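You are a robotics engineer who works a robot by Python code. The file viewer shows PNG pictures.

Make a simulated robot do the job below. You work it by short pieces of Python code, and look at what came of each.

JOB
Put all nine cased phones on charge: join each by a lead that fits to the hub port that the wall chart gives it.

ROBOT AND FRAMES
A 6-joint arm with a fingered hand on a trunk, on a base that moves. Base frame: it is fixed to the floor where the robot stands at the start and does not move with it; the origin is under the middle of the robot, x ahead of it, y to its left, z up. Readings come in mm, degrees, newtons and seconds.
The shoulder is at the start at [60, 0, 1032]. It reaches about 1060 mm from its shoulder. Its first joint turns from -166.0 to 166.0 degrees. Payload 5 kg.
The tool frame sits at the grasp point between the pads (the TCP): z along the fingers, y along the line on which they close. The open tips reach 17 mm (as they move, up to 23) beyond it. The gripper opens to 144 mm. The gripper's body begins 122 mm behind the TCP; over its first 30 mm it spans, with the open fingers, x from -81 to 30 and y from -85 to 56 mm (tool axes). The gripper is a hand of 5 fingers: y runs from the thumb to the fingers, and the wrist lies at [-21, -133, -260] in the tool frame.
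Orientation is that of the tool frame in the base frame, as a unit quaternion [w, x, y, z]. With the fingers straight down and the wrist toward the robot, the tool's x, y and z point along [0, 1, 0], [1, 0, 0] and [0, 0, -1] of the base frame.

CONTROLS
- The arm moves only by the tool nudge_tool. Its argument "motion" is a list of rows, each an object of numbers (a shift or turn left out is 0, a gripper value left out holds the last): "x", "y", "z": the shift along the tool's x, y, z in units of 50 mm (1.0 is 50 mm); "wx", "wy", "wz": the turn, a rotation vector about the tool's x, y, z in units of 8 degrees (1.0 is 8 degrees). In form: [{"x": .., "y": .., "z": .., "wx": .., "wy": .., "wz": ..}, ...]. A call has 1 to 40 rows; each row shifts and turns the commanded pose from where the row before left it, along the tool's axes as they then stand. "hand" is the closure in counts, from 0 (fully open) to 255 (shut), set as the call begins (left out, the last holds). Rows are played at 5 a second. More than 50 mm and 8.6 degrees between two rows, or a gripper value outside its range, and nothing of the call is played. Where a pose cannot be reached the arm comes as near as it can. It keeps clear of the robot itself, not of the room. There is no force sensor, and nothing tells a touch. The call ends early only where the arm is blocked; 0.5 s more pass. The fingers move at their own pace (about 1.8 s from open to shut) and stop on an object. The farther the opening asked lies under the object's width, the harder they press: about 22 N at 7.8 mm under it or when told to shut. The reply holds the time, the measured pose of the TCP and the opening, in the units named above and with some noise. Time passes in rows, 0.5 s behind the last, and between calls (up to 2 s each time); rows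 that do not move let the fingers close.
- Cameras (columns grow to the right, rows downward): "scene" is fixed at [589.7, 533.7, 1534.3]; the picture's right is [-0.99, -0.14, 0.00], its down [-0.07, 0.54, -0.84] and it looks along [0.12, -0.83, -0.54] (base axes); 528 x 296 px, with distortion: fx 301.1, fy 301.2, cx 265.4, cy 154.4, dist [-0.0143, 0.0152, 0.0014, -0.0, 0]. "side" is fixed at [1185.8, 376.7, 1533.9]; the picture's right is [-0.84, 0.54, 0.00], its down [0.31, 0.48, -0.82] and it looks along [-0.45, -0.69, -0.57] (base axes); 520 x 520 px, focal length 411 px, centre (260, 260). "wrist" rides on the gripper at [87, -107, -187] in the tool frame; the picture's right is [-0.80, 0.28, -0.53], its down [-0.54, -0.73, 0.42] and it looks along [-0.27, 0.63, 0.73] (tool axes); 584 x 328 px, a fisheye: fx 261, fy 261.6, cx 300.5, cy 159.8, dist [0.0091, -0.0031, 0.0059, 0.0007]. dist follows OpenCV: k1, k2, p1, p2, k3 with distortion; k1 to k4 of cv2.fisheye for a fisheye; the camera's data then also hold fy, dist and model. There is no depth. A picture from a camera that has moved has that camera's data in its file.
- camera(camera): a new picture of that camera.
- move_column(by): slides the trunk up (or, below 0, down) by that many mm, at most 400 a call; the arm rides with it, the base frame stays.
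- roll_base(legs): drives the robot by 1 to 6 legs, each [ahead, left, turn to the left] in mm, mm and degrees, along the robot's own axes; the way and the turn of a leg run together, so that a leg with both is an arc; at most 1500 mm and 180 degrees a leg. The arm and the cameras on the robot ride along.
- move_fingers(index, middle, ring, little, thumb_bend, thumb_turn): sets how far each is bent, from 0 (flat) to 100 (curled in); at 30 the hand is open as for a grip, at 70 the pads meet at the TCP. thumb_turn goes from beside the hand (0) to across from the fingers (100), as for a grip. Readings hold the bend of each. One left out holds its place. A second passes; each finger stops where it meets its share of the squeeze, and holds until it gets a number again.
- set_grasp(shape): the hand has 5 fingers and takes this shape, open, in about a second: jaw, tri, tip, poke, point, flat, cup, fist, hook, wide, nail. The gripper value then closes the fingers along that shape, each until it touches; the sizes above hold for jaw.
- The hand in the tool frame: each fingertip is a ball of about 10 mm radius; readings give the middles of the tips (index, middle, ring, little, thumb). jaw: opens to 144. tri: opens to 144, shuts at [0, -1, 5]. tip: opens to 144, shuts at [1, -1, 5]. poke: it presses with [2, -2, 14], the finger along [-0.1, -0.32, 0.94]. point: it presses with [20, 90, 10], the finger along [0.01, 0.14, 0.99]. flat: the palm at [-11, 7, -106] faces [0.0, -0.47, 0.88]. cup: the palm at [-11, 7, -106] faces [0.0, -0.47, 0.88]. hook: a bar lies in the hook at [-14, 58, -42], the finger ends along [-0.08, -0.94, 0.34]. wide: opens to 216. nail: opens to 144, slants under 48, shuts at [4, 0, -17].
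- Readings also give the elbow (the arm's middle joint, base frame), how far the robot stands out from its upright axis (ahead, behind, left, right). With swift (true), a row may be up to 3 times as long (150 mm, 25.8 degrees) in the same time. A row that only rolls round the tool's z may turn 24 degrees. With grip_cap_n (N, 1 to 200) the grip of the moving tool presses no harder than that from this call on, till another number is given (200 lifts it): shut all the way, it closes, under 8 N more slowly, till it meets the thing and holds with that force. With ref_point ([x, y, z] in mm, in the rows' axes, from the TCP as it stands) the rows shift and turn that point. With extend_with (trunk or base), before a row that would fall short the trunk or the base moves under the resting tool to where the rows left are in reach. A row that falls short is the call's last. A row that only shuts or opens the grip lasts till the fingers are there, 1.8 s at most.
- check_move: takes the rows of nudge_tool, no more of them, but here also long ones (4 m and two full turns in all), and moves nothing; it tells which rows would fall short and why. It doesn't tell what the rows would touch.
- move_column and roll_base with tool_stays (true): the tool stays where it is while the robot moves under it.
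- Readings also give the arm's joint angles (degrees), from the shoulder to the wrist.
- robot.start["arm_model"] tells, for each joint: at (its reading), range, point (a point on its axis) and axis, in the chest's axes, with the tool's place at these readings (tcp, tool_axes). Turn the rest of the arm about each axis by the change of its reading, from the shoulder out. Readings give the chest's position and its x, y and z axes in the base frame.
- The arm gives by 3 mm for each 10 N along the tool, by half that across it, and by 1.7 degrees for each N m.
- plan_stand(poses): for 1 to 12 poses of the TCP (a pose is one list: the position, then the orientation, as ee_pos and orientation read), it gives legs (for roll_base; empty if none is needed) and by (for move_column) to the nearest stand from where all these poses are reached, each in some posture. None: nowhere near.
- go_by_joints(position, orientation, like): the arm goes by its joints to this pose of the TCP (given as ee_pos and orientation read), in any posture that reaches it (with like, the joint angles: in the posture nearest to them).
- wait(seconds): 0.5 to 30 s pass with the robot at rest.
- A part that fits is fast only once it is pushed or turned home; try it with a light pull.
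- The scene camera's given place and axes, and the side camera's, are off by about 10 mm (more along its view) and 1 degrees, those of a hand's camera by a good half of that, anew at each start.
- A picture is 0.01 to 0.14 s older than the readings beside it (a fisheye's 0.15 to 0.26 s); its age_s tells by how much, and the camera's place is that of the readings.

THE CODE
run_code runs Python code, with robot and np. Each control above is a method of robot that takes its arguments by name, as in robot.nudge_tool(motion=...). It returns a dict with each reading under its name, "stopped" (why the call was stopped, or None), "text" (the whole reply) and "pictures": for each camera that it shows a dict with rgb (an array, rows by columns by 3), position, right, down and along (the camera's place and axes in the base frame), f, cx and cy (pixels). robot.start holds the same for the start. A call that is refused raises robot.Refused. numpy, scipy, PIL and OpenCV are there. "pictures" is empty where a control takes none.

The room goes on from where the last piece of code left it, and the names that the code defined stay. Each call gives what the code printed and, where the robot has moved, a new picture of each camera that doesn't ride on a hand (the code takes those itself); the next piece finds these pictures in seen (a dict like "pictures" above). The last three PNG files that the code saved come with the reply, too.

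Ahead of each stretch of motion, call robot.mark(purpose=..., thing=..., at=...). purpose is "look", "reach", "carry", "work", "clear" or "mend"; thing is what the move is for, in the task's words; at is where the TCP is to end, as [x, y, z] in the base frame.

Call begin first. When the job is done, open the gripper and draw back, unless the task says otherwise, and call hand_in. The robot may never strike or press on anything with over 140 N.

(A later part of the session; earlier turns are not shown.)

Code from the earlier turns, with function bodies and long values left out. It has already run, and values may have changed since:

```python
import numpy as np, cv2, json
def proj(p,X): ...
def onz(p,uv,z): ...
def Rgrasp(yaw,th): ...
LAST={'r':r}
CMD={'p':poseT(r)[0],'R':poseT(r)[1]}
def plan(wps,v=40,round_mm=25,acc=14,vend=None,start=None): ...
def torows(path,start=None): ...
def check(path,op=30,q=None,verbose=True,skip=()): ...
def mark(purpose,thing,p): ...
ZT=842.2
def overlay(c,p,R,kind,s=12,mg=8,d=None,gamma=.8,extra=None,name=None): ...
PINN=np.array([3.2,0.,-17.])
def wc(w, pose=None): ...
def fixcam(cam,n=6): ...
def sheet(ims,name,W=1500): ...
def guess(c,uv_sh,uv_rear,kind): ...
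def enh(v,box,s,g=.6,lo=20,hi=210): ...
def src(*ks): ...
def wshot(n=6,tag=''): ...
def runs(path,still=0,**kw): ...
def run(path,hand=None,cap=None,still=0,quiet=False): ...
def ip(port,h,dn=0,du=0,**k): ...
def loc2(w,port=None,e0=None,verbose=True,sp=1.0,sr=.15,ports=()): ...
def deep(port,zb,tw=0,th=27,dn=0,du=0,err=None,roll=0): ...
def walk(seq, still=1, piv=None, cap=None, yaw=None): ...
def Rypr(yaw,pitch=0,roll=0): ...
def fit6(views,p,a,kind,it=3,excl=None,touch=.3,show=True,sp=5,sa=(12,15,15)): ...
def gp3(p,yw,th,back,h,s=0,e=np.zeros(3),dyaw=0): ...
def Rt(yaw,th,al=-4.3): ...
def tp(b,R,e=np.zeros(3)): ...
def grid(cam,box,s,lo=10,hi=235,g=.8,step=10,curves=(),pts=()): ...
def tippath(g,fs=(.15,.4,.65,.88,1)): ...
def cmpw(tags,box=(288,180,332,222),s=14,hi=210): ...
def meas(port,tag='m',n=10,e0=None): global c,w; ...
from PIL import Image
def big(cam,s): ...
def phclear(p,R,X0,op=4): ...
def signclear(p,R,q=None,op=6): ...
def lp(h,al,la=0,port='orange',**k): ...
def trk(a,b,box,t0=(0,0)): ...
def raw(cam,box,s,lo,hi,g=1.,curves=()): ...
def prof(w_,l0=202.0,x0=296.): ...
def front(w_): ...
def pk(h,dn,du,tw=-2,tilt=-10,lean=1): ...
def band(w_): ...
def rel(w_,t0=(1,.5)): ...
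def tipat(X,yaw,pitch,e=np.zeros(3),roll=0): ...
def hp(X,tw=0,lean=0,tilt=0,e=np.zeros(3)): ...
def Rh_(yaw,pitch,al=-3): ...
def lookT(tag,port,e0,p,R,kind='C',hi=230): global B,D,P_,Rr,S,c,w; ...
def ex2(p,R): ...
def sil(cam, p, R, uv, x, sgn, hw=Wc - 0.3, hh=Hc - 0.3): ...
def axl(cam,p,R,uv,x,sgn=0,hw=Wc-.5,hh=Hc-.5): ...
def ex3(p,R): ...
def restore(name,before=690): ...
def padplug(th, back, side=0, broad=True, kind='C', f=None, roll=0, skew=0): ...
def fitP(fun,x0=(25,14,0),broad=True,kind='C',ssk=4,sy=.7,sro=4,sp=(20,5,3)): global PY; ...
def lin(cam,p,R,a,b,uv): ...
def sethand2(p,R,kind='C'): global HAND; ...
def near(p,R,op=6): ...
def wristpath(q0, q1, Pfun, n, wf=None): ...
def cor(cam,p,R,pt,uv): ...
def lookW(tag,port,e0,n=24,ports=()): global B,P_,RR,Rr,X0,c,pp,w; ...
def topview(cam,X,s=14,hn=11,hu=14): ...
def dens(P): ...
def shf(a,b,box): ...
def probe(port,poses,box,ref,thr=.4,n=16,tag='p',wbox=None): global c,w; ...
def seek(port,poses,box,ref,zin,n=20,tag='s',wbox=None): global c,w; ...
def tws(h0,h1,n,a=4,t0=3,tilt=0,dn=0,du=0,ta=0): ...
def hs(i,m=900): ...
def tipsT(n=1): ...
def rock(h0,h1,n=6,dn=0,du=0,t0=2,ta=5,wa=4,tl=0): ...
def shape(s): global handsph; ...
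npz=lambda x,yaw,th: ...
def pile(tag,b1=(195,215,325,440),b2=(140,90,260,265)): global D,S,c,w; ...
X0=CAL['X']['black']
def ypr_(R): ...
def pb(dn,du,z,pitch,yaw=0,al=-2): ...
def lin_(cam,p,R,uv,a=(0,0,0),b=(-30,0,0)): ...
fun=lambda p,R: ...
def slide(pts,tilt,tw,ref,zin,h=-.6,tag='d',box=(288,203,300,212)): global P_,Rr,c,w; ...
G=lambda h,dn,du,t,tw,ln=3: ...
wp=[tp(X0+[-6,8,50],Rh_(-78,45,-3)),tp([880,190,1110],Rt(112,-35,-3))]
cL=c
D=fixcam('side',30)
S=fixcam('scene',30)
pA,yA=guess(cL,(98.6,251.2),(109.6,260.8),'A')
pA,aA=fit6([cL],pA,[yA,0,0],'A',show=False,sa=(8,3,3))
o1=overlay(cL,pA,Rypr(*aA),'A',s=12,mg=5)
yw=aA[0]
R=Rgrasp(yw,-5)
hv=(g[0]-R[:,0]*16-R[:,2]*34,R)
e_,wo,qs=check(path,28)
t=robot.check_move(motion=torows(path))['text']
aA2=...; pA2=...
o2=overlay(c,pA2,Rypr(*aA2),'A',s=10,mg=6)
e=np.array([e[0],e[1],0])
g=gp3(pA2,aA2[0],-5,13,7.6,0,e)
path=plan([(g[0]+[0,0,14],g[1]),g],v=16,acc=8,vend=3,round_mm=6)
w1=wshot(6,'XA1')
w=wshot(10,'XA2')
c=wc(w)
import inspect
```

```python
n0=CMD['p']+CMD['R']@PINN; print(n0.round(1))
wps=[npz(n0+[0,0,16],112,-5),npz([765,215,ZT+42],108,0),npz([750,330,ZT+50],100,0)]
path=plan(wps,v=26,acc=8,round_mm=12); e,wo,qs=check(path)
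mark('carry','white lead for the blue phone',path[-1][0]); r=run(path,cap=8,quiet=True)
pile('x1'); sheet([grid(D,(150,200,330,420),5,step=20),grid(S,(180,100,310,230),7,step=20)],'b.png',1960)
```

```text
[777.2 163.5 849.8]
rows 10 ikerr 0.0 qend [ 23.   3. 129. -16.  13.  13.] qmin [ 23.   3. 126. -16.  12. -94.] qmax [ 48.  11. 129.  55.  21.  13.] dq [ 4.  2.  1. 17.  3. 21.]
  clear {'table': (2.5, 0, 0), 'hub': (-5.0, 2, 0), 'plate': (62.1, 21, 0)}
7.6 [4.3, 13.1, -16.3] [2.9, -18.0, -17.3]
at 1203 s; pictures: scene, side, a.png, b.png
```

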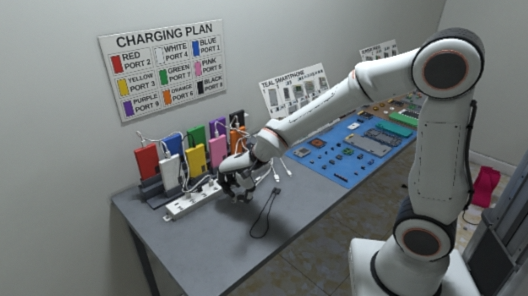

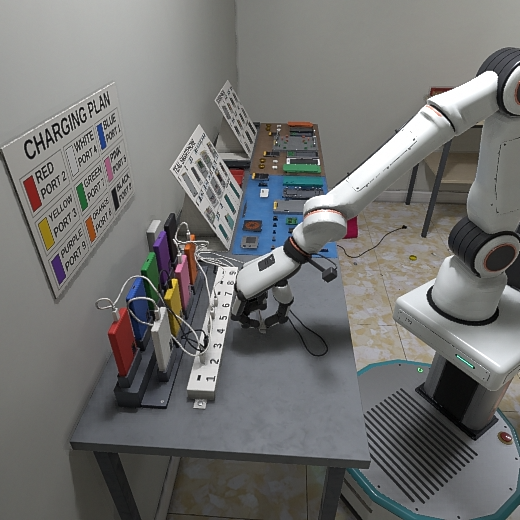

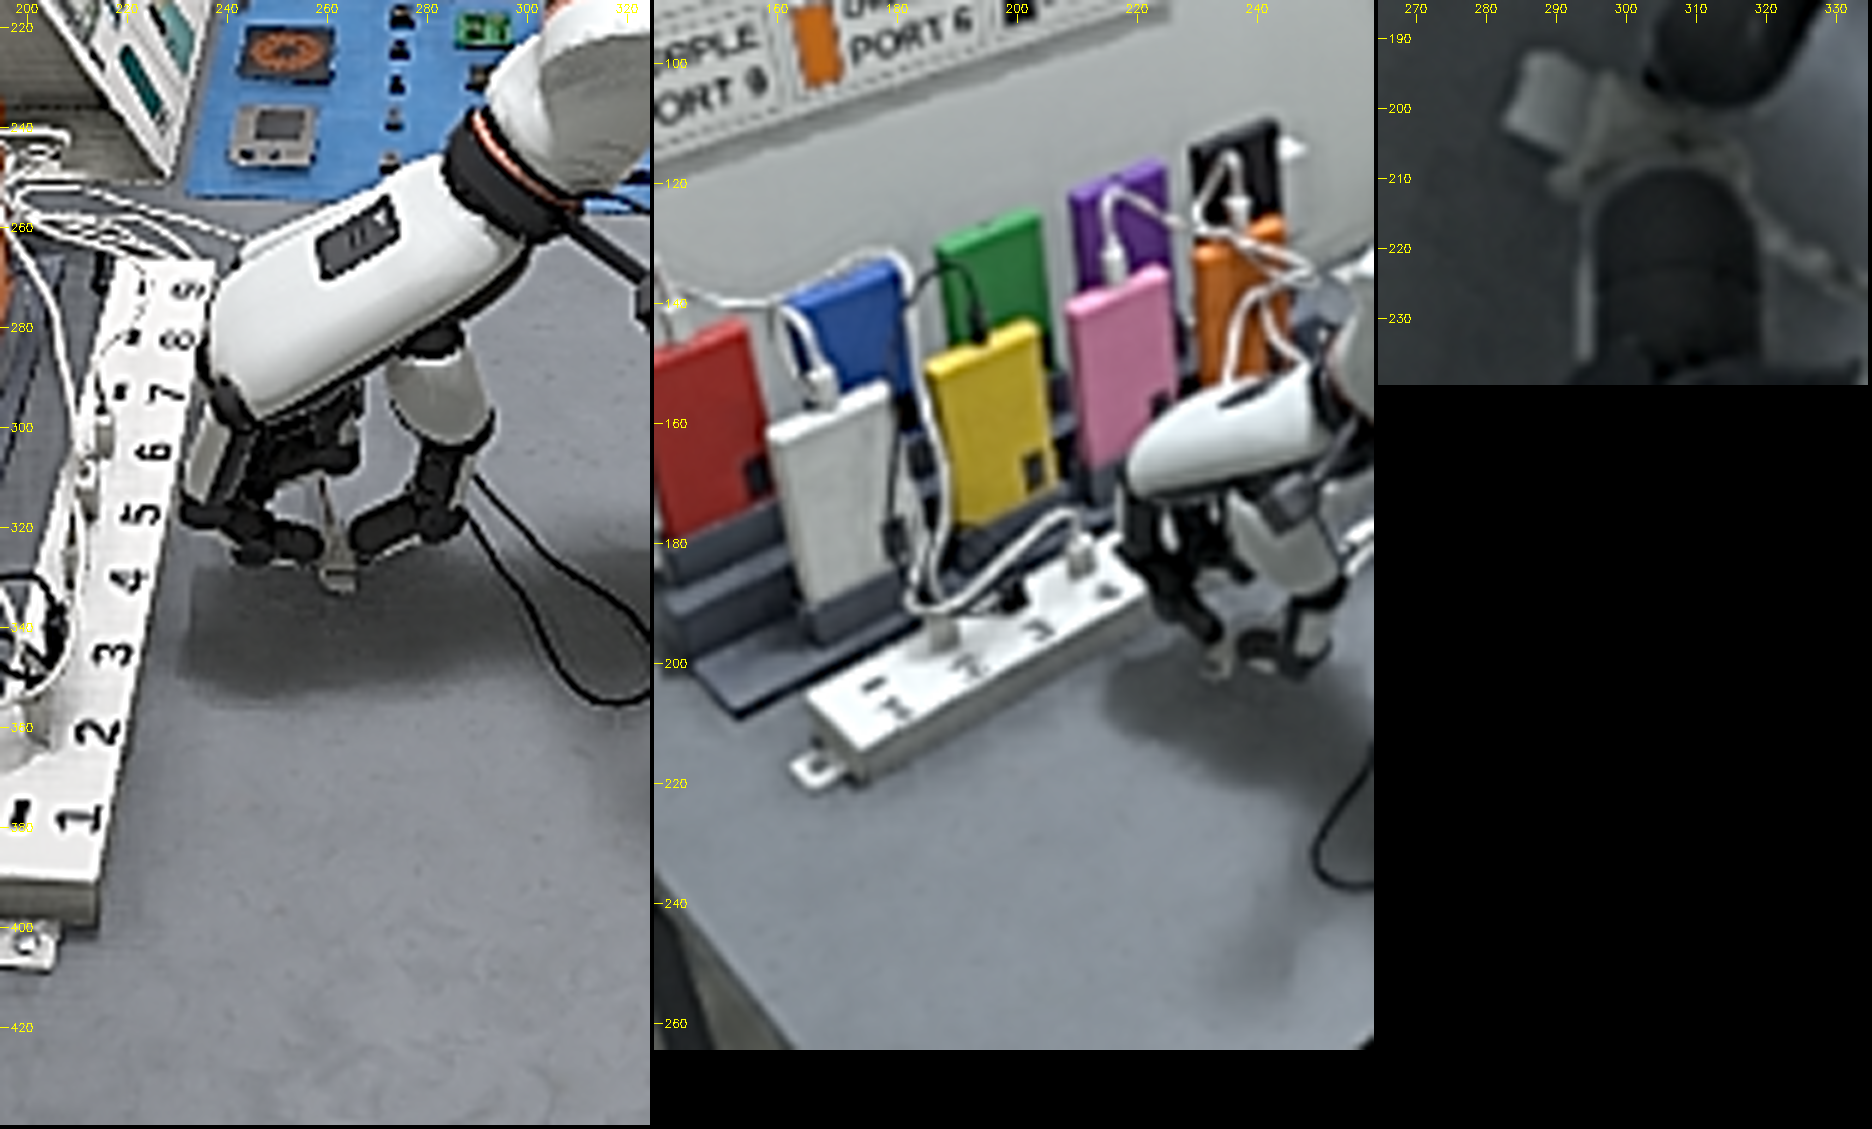

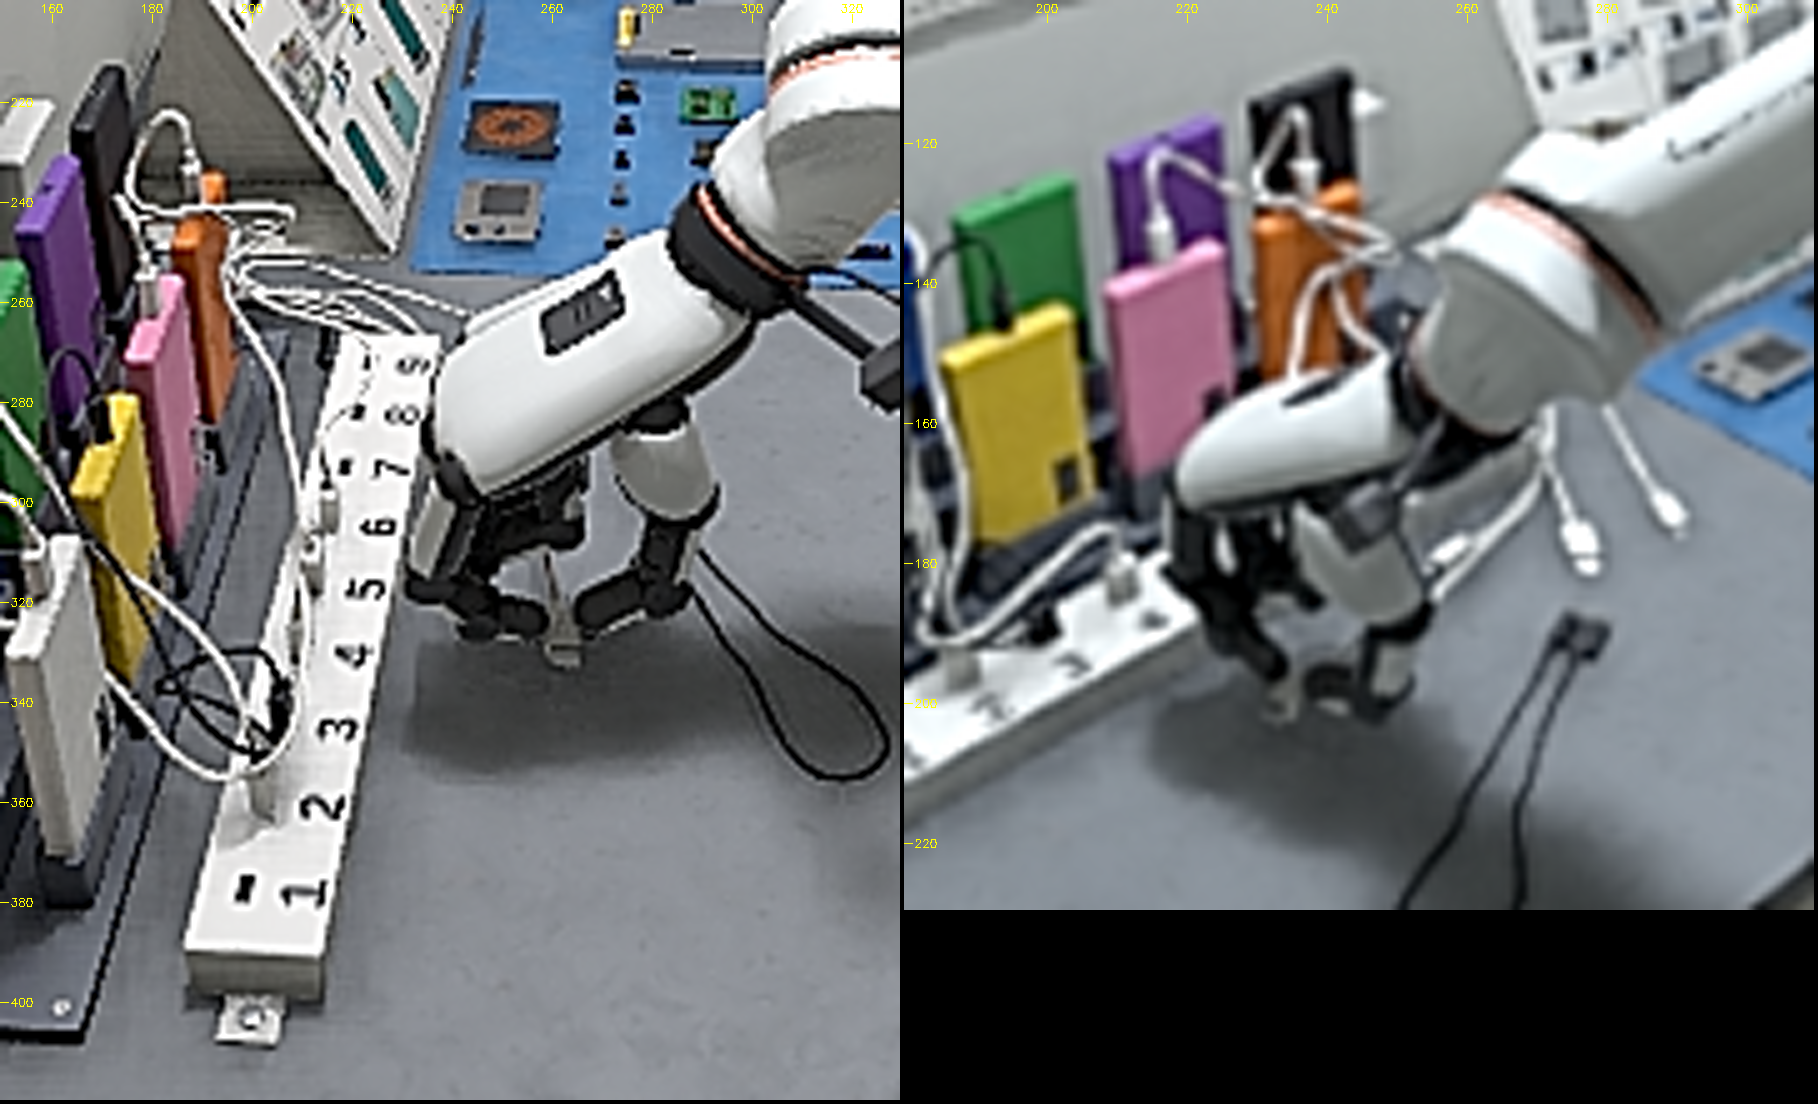

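```python
wps=[npz([752,470,ZT+50],92,0)]
path=plan(wps,v=22,acc=8,round_mm=12); e,wo,qs=check(path)
mark('carry','white lead for the blue phone',path[-1][0]); r=run(path,cap=7,quiet=True)
pile('x2',b1=(170,220,320,420),b2=(170,100,310,250)); Image.fromarray(enh(c,(100,60,500,328),4,g=.7)).save('b.png')
```

```text
rows 9 ikerr 0.0 qend [  3.  12. 118. -56.  29.  65.] qmin [  3.   3. 118. -56.  13.  18.] qmax [ 22.  12. 129. -20.  29.  65.] dq [ 3.  1.  2.  9.  3. 11.]
  clear {'table': (37.5, 0, 0), 'hub': (33.8, 2, 8)}
8.0 [4.3, 13.1, -16.3] [2.9, -18.0, -17.3]
at 1209 s; pictures: scene, side, a.png, b.png
```

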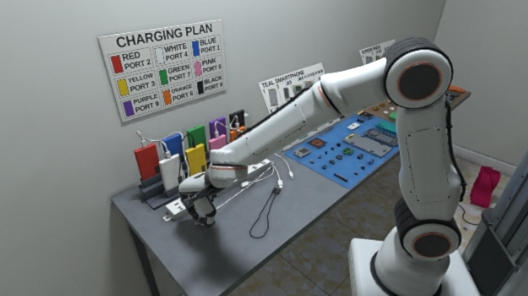

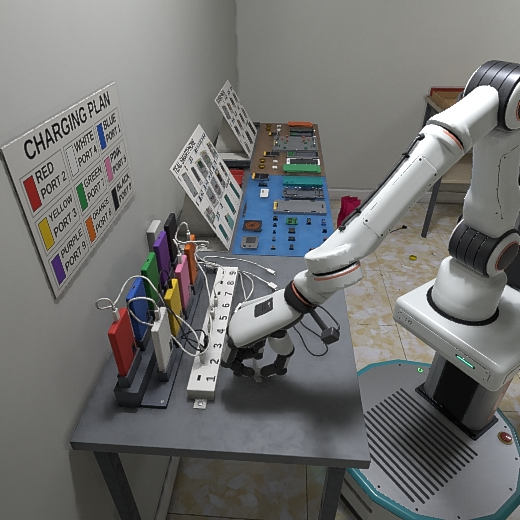

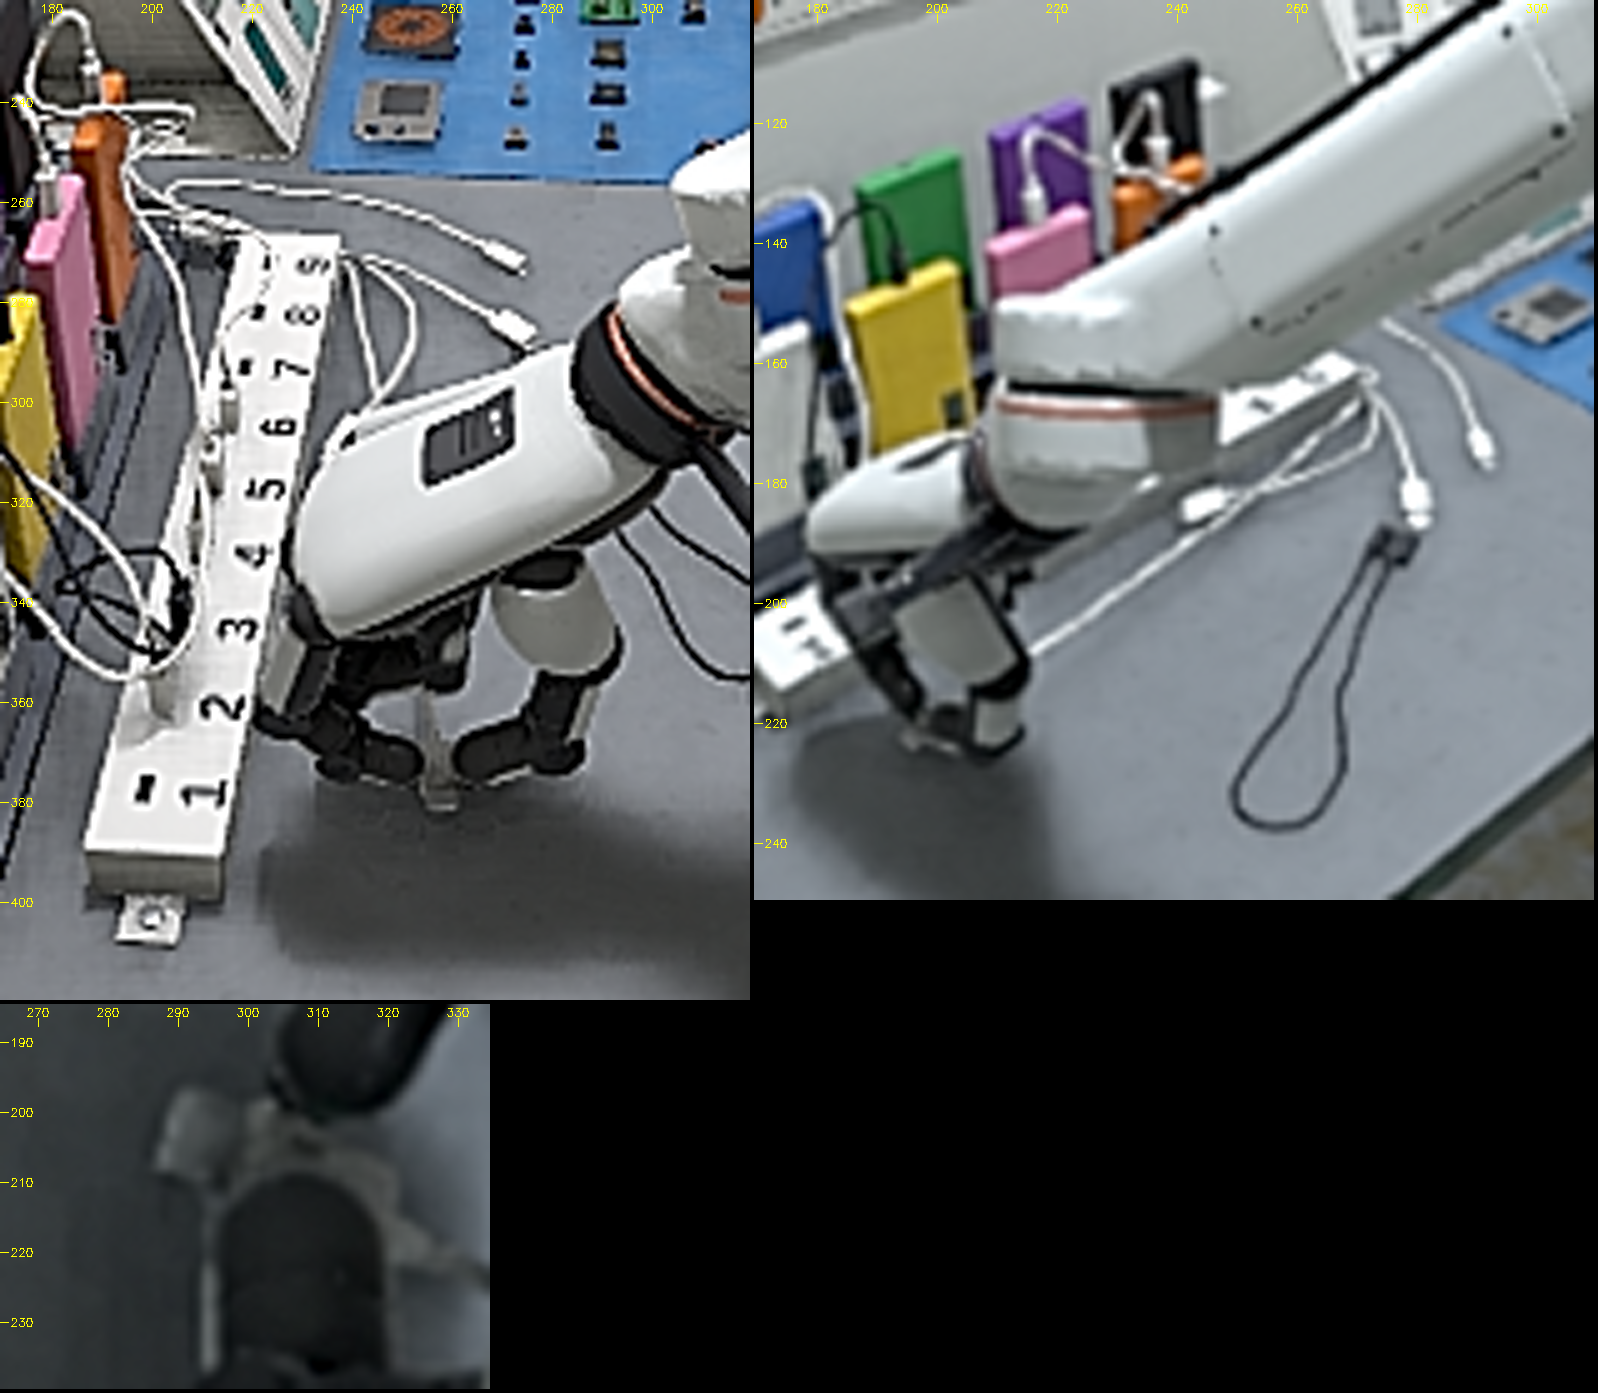

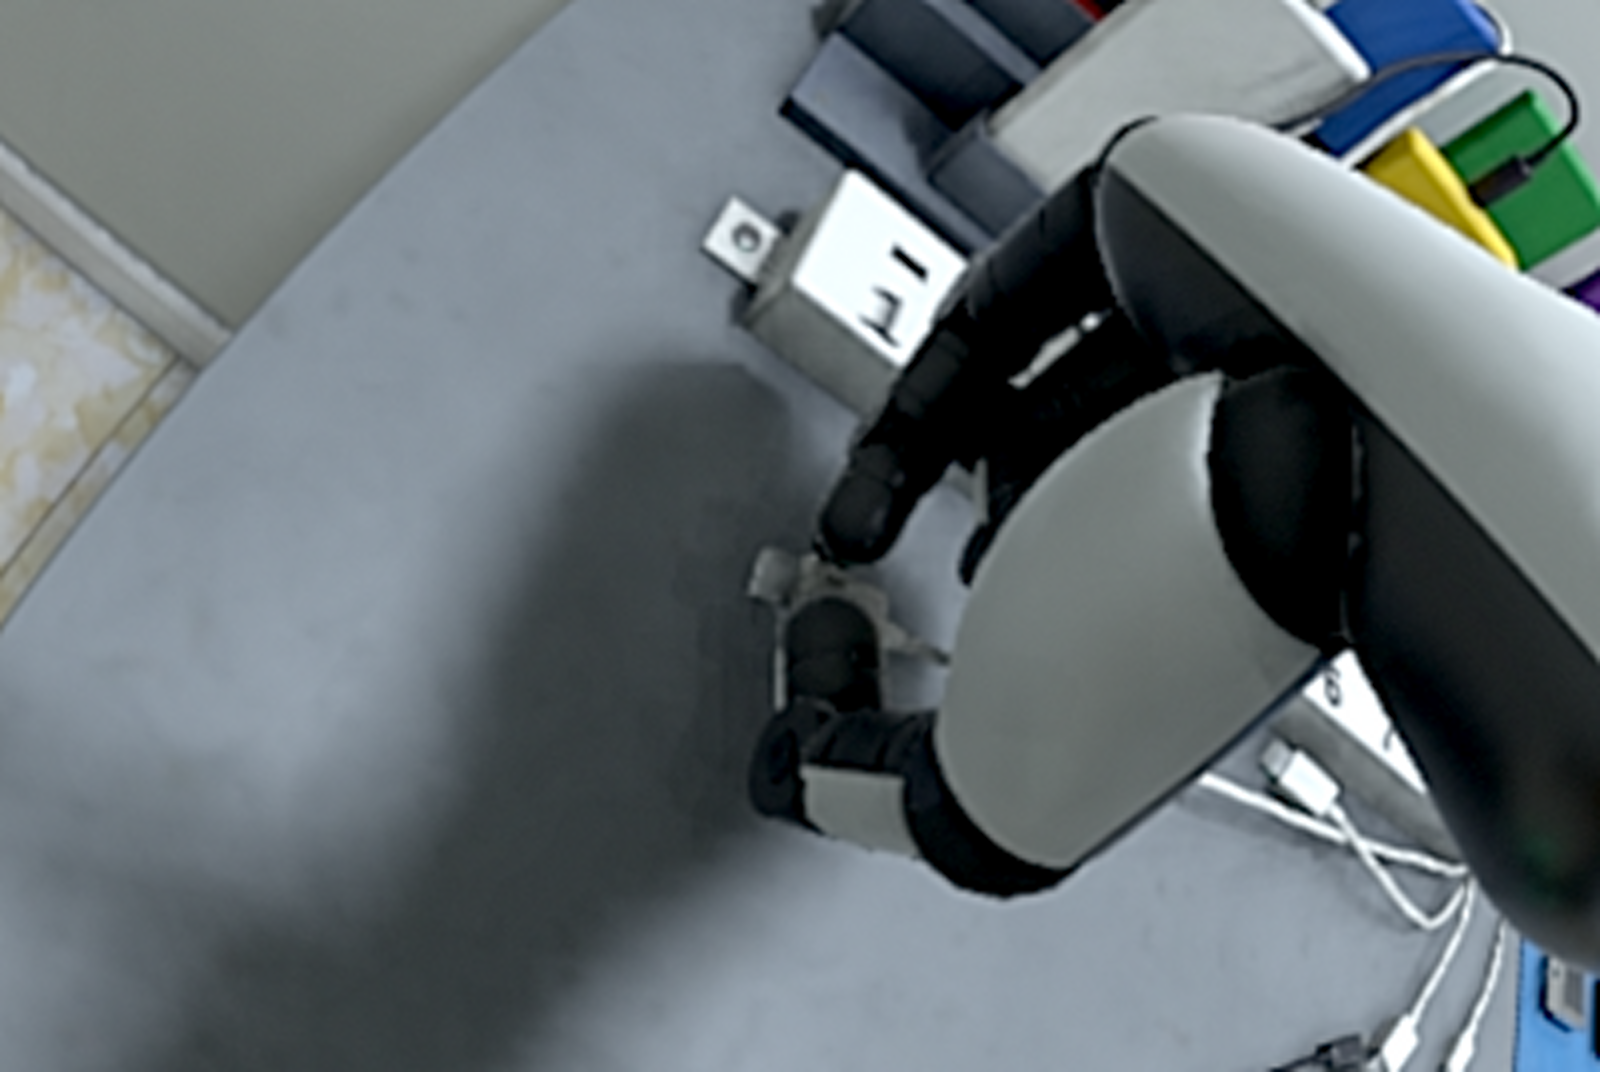

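```python
wps=[npz([725,560,ZT+55],92,0),npz([700,650,ZT+55],92,0)]
path=plan(wps,v=22,acc=8,round_mm=12); e,wo,qs=check(path)
mark('carry','white lead for the blue phone',path[-1][0]); r=run(path,cap=7,quiet=True)
pile('x3',b1=(170,220,320,420),b2=(170,100,310,250)); Image.fromarray(enh(c,(250,100,584,328),5,g=.7)).save('b.png')
```

```text
rows 11 ikerr 0.0 qend [-16.  24. 101. -59.  47.  71.] qmin [-16.  12. 101. -59.  30.  65.] qmax [  2.  24. 118. -56.  47.  71.] dq [2. 2. 2. 1. 2. 1.]
  clear {'table': (37.9, 0, 0), 'hub': (35.5, 2, 0)}
0.0 [5.0, 5.8, -16.5] [2.9, -10.5, -18.0]
at 1212 s; pictures: scene, side, a.png, b.png
```

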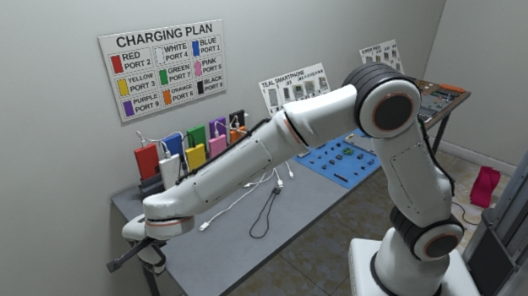

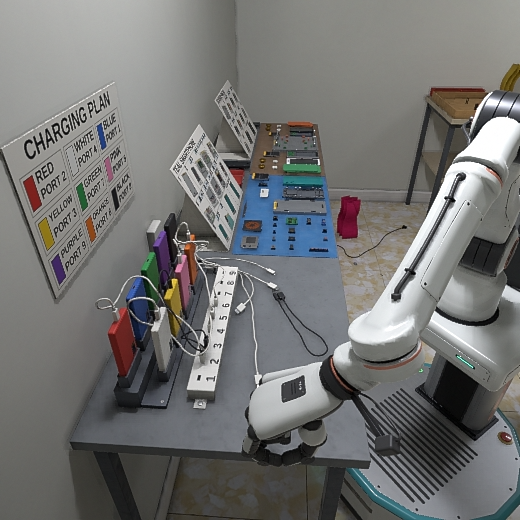

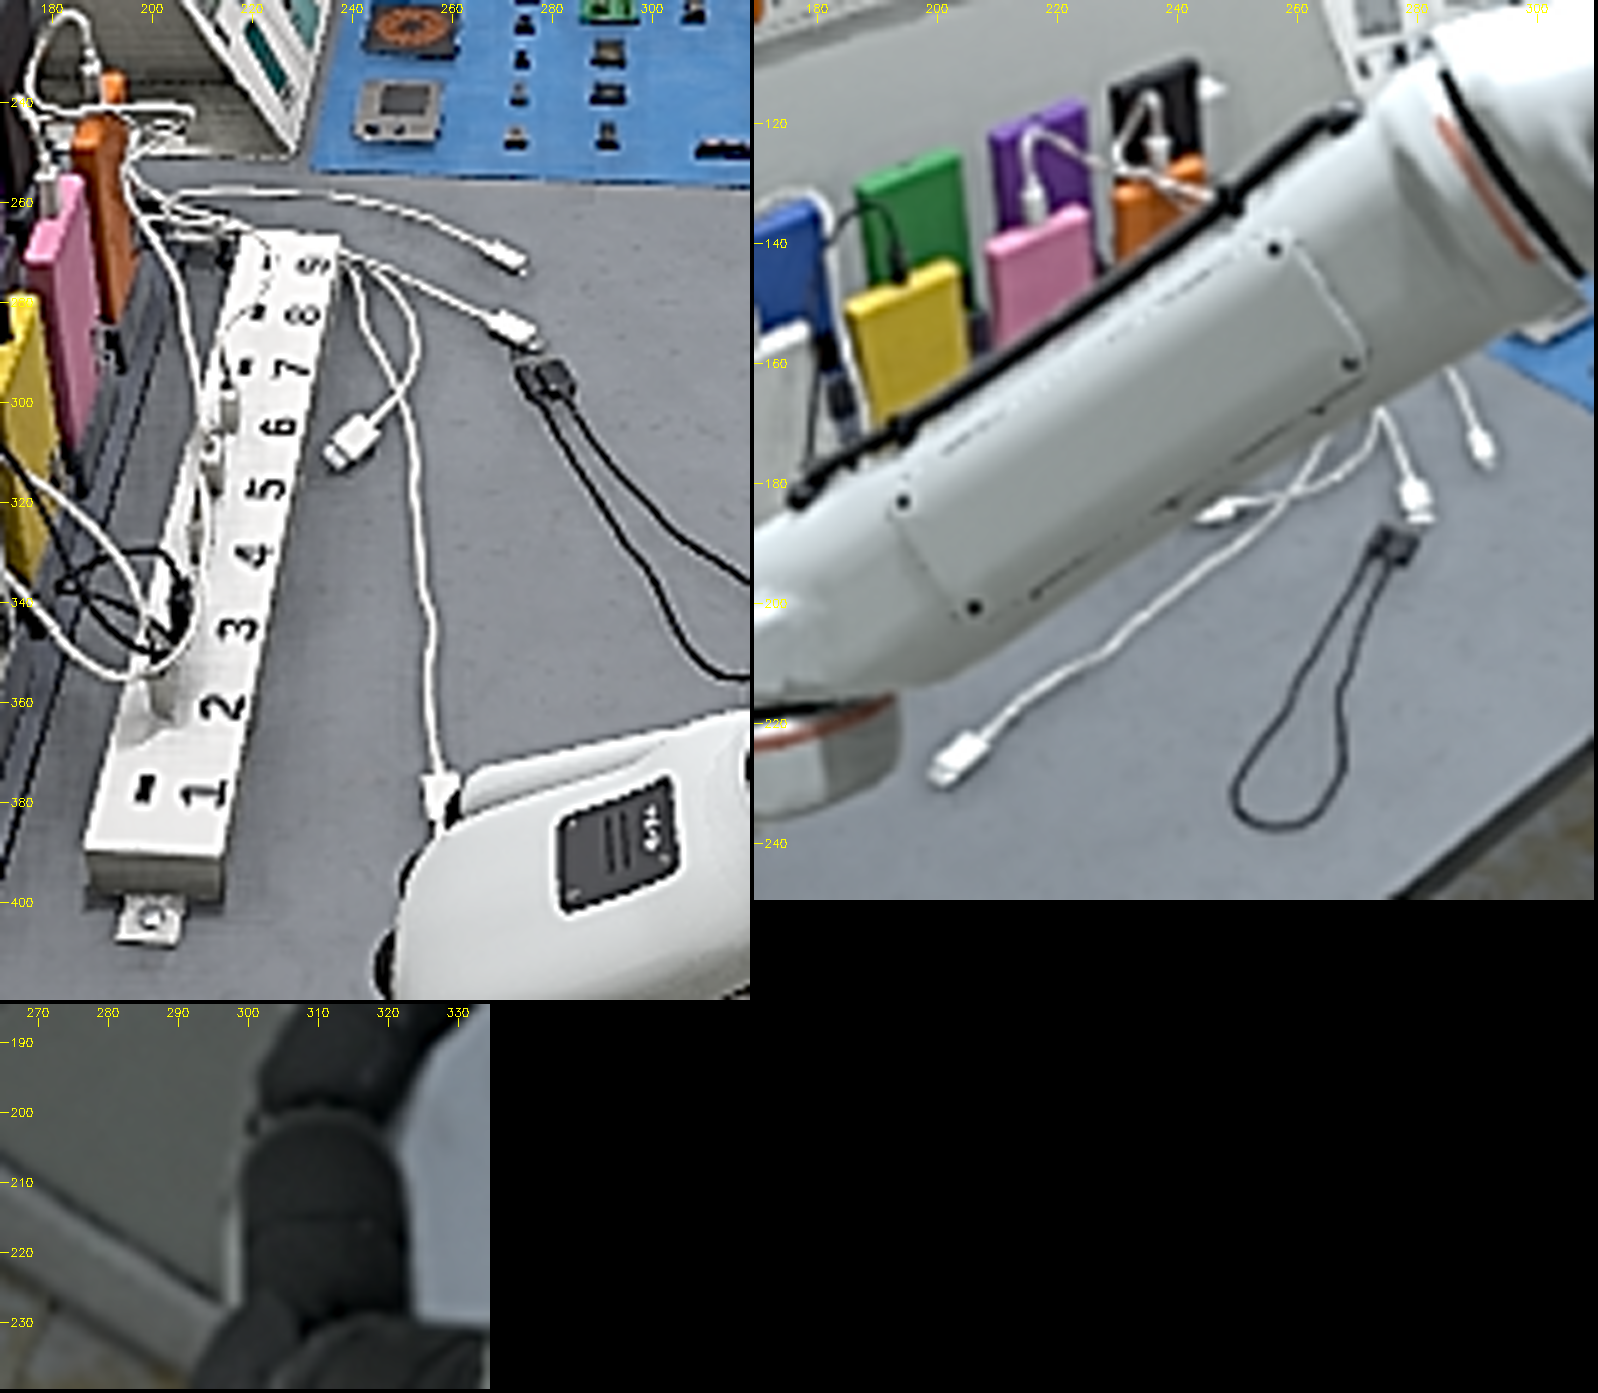

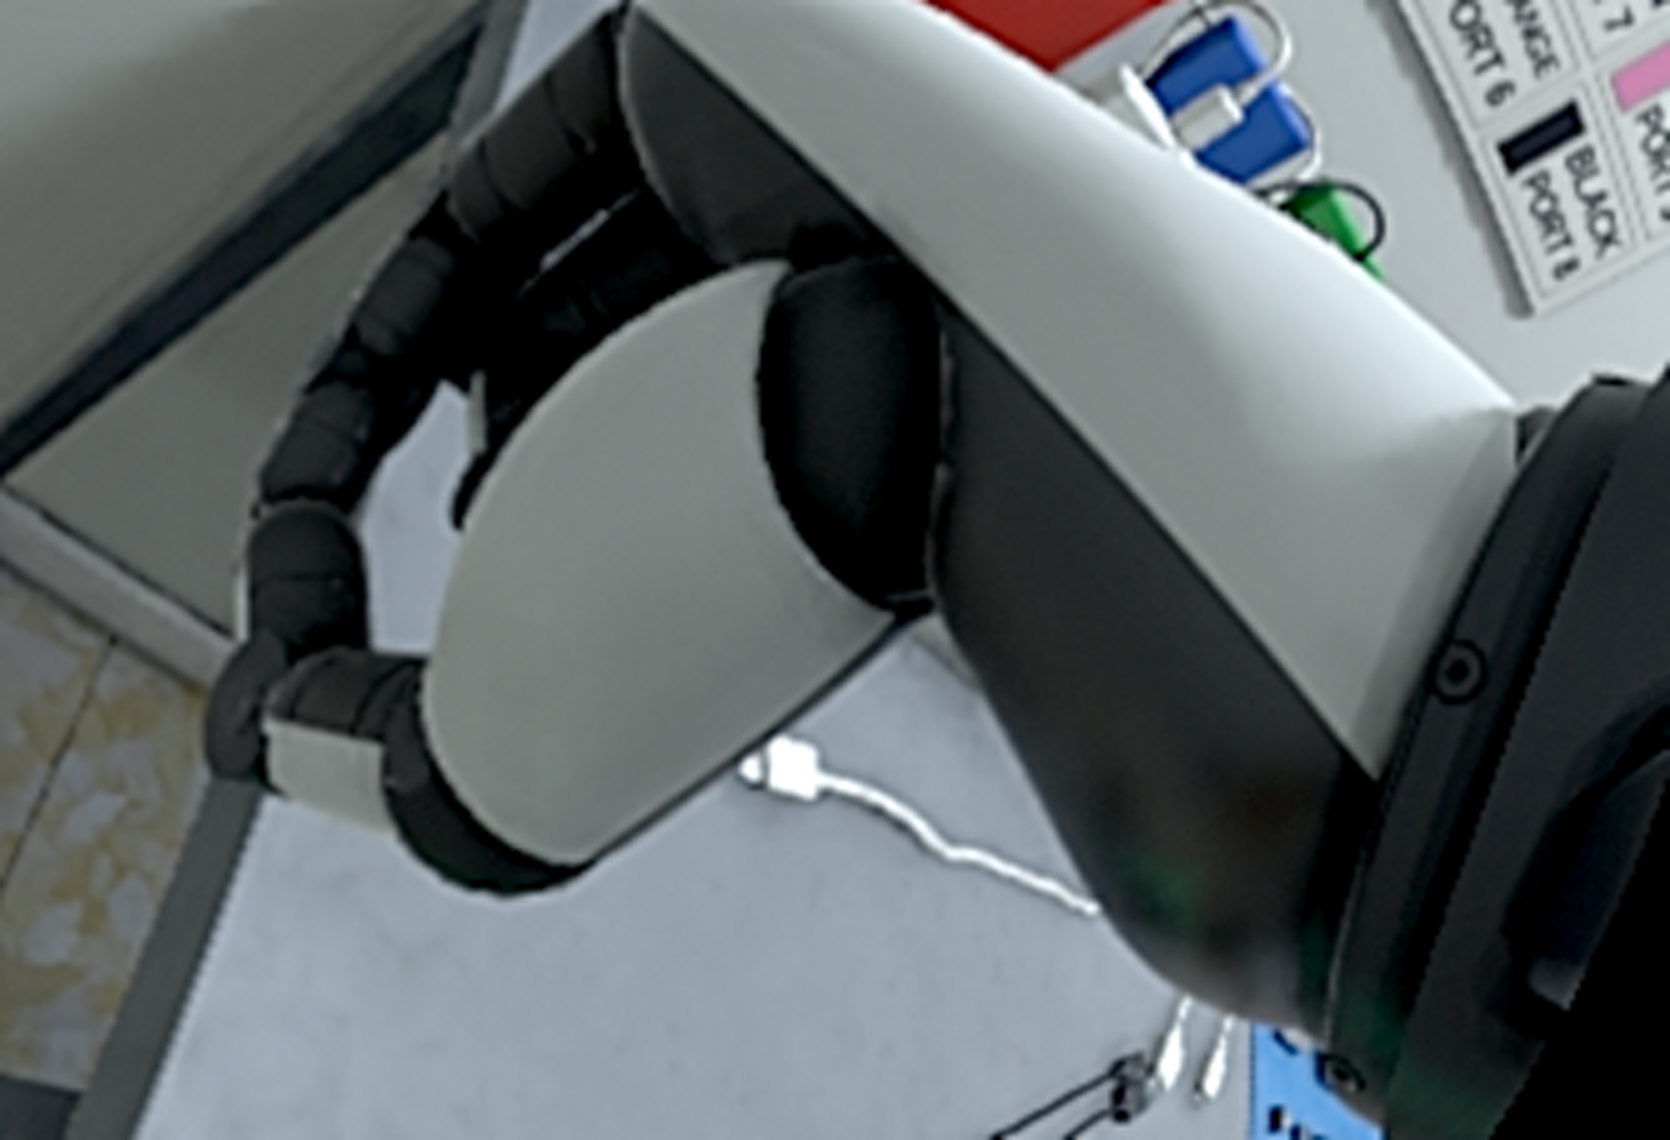

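```python
for px in [(240,308),(273,286),(271,271),(257,378),(205,265),(212,268)]: print(px,np.ravel(onz(D,px,ZT+4)).round(0))
wps=[npz([715,520,ZT+110],85,0),npz([760,260,ZT+150],60,10),npz([800,110,ZT+135],40,20)]
path=plan(wps,v=45,acc=14,round_mm=40); e,wo,qs=check(path,op=30); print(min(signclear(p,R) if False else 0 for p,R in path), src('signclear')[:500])
cp=path[-1][0]+path[-1][1]@np.array([87,-107,-187.]); print('cam',cp.round(0),(path[-1][1]@np.array([-.27,.63,.73])).round(2))
D=fixcam('side',40); Image.fromarray(grid(D,(180,235,260,290),18,lo=30,hi=255,g=1.0)).save('a.png')
```

```text
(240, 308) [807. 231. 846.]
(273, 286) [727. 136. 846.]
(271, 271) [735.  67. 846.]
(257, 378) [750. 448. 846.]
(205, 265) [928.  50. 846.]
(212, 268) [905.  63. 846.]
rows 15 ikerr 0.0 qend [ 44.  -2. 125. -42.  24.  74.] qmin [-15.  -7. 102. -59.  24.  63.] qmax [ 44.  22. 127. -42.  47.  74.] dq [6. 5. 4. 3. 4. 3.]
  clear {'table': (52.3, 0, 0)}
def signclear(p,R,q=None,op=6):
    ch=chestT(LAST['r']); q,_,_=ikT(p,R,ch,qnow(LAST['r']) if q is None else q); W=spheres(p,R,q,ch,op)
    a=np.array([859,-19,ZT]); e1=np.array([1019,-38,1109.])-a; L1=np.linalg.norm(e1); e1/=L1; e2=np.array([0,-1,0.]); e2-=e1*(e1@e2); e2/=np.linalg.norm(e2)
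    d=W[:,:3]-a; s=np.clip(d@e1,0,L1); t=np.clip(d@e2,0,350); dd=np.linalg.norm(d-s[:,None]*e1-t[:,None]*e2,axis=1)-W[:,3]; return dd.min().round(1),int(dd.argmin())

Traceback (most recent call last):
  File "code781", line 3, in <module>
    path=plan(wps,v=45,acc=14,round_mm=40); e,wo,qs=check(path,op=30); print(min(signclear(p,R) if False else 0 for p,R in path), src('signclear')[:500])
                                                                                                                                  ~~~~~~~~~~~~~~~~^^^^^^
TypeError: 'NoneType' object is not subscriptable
at 1212 s; pictures: none, as the robot has not moved
```

```python
wps=[npz([715,520,ZT+110],85,0),npz([750,270,ZT+150],45,0),npz([785,85,ZT+130],-5,0)]
path=plan(wps,v=45,acc=14,round_mm=40); e,wo,qs=check(path,op=30); print(signclear(*path[-1],q=qs[-1],op=30))
cp=path[-1][0]+path[-1][1]@np.array([87,-107,-187.]); print('cam',cp.round(0))
assert all(v[0]>15 for v in wo.values())
mark('look','the knot of white leads',path[-1][0]); r=run(path,hand=205,quiet=True)
w=wshot(24,'k1'); c=wc(w); uv=proj(c,np.array([[930,55,ZT]]))[0]; print(uv)
x,y=int(uv[0]),int(uv[1]); Image.fromarray(grid(c,(max(0,x-110),max(0,y-75),x+130,min(328,y+85)),8,g=.7,step=20)).save('a.png')
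D=fixcam('side',30); Image.fromarray(grid(D,(180,235,260,290),18,lo=30,hi=255,g=1.0)).save('b.png')
```

```text
rows 18 ikerr 0.0 qend [ 34.  17.  99. -64.  89.  86.] qmin [-15.   0.  99. -64.  47.  67.] qmax [ 34.  22. 118. -57.  89.  86.] dq [4. 4. 4. 1. 4. 3.]
  clear {'table': (52.3, 0, 0)}
(np.float64(143.9), 0)
cam [ 878.  184. 1142.]
[160.93 161.5 ]
at 1217 s; pictures: scene, side, a.png, b.png
```

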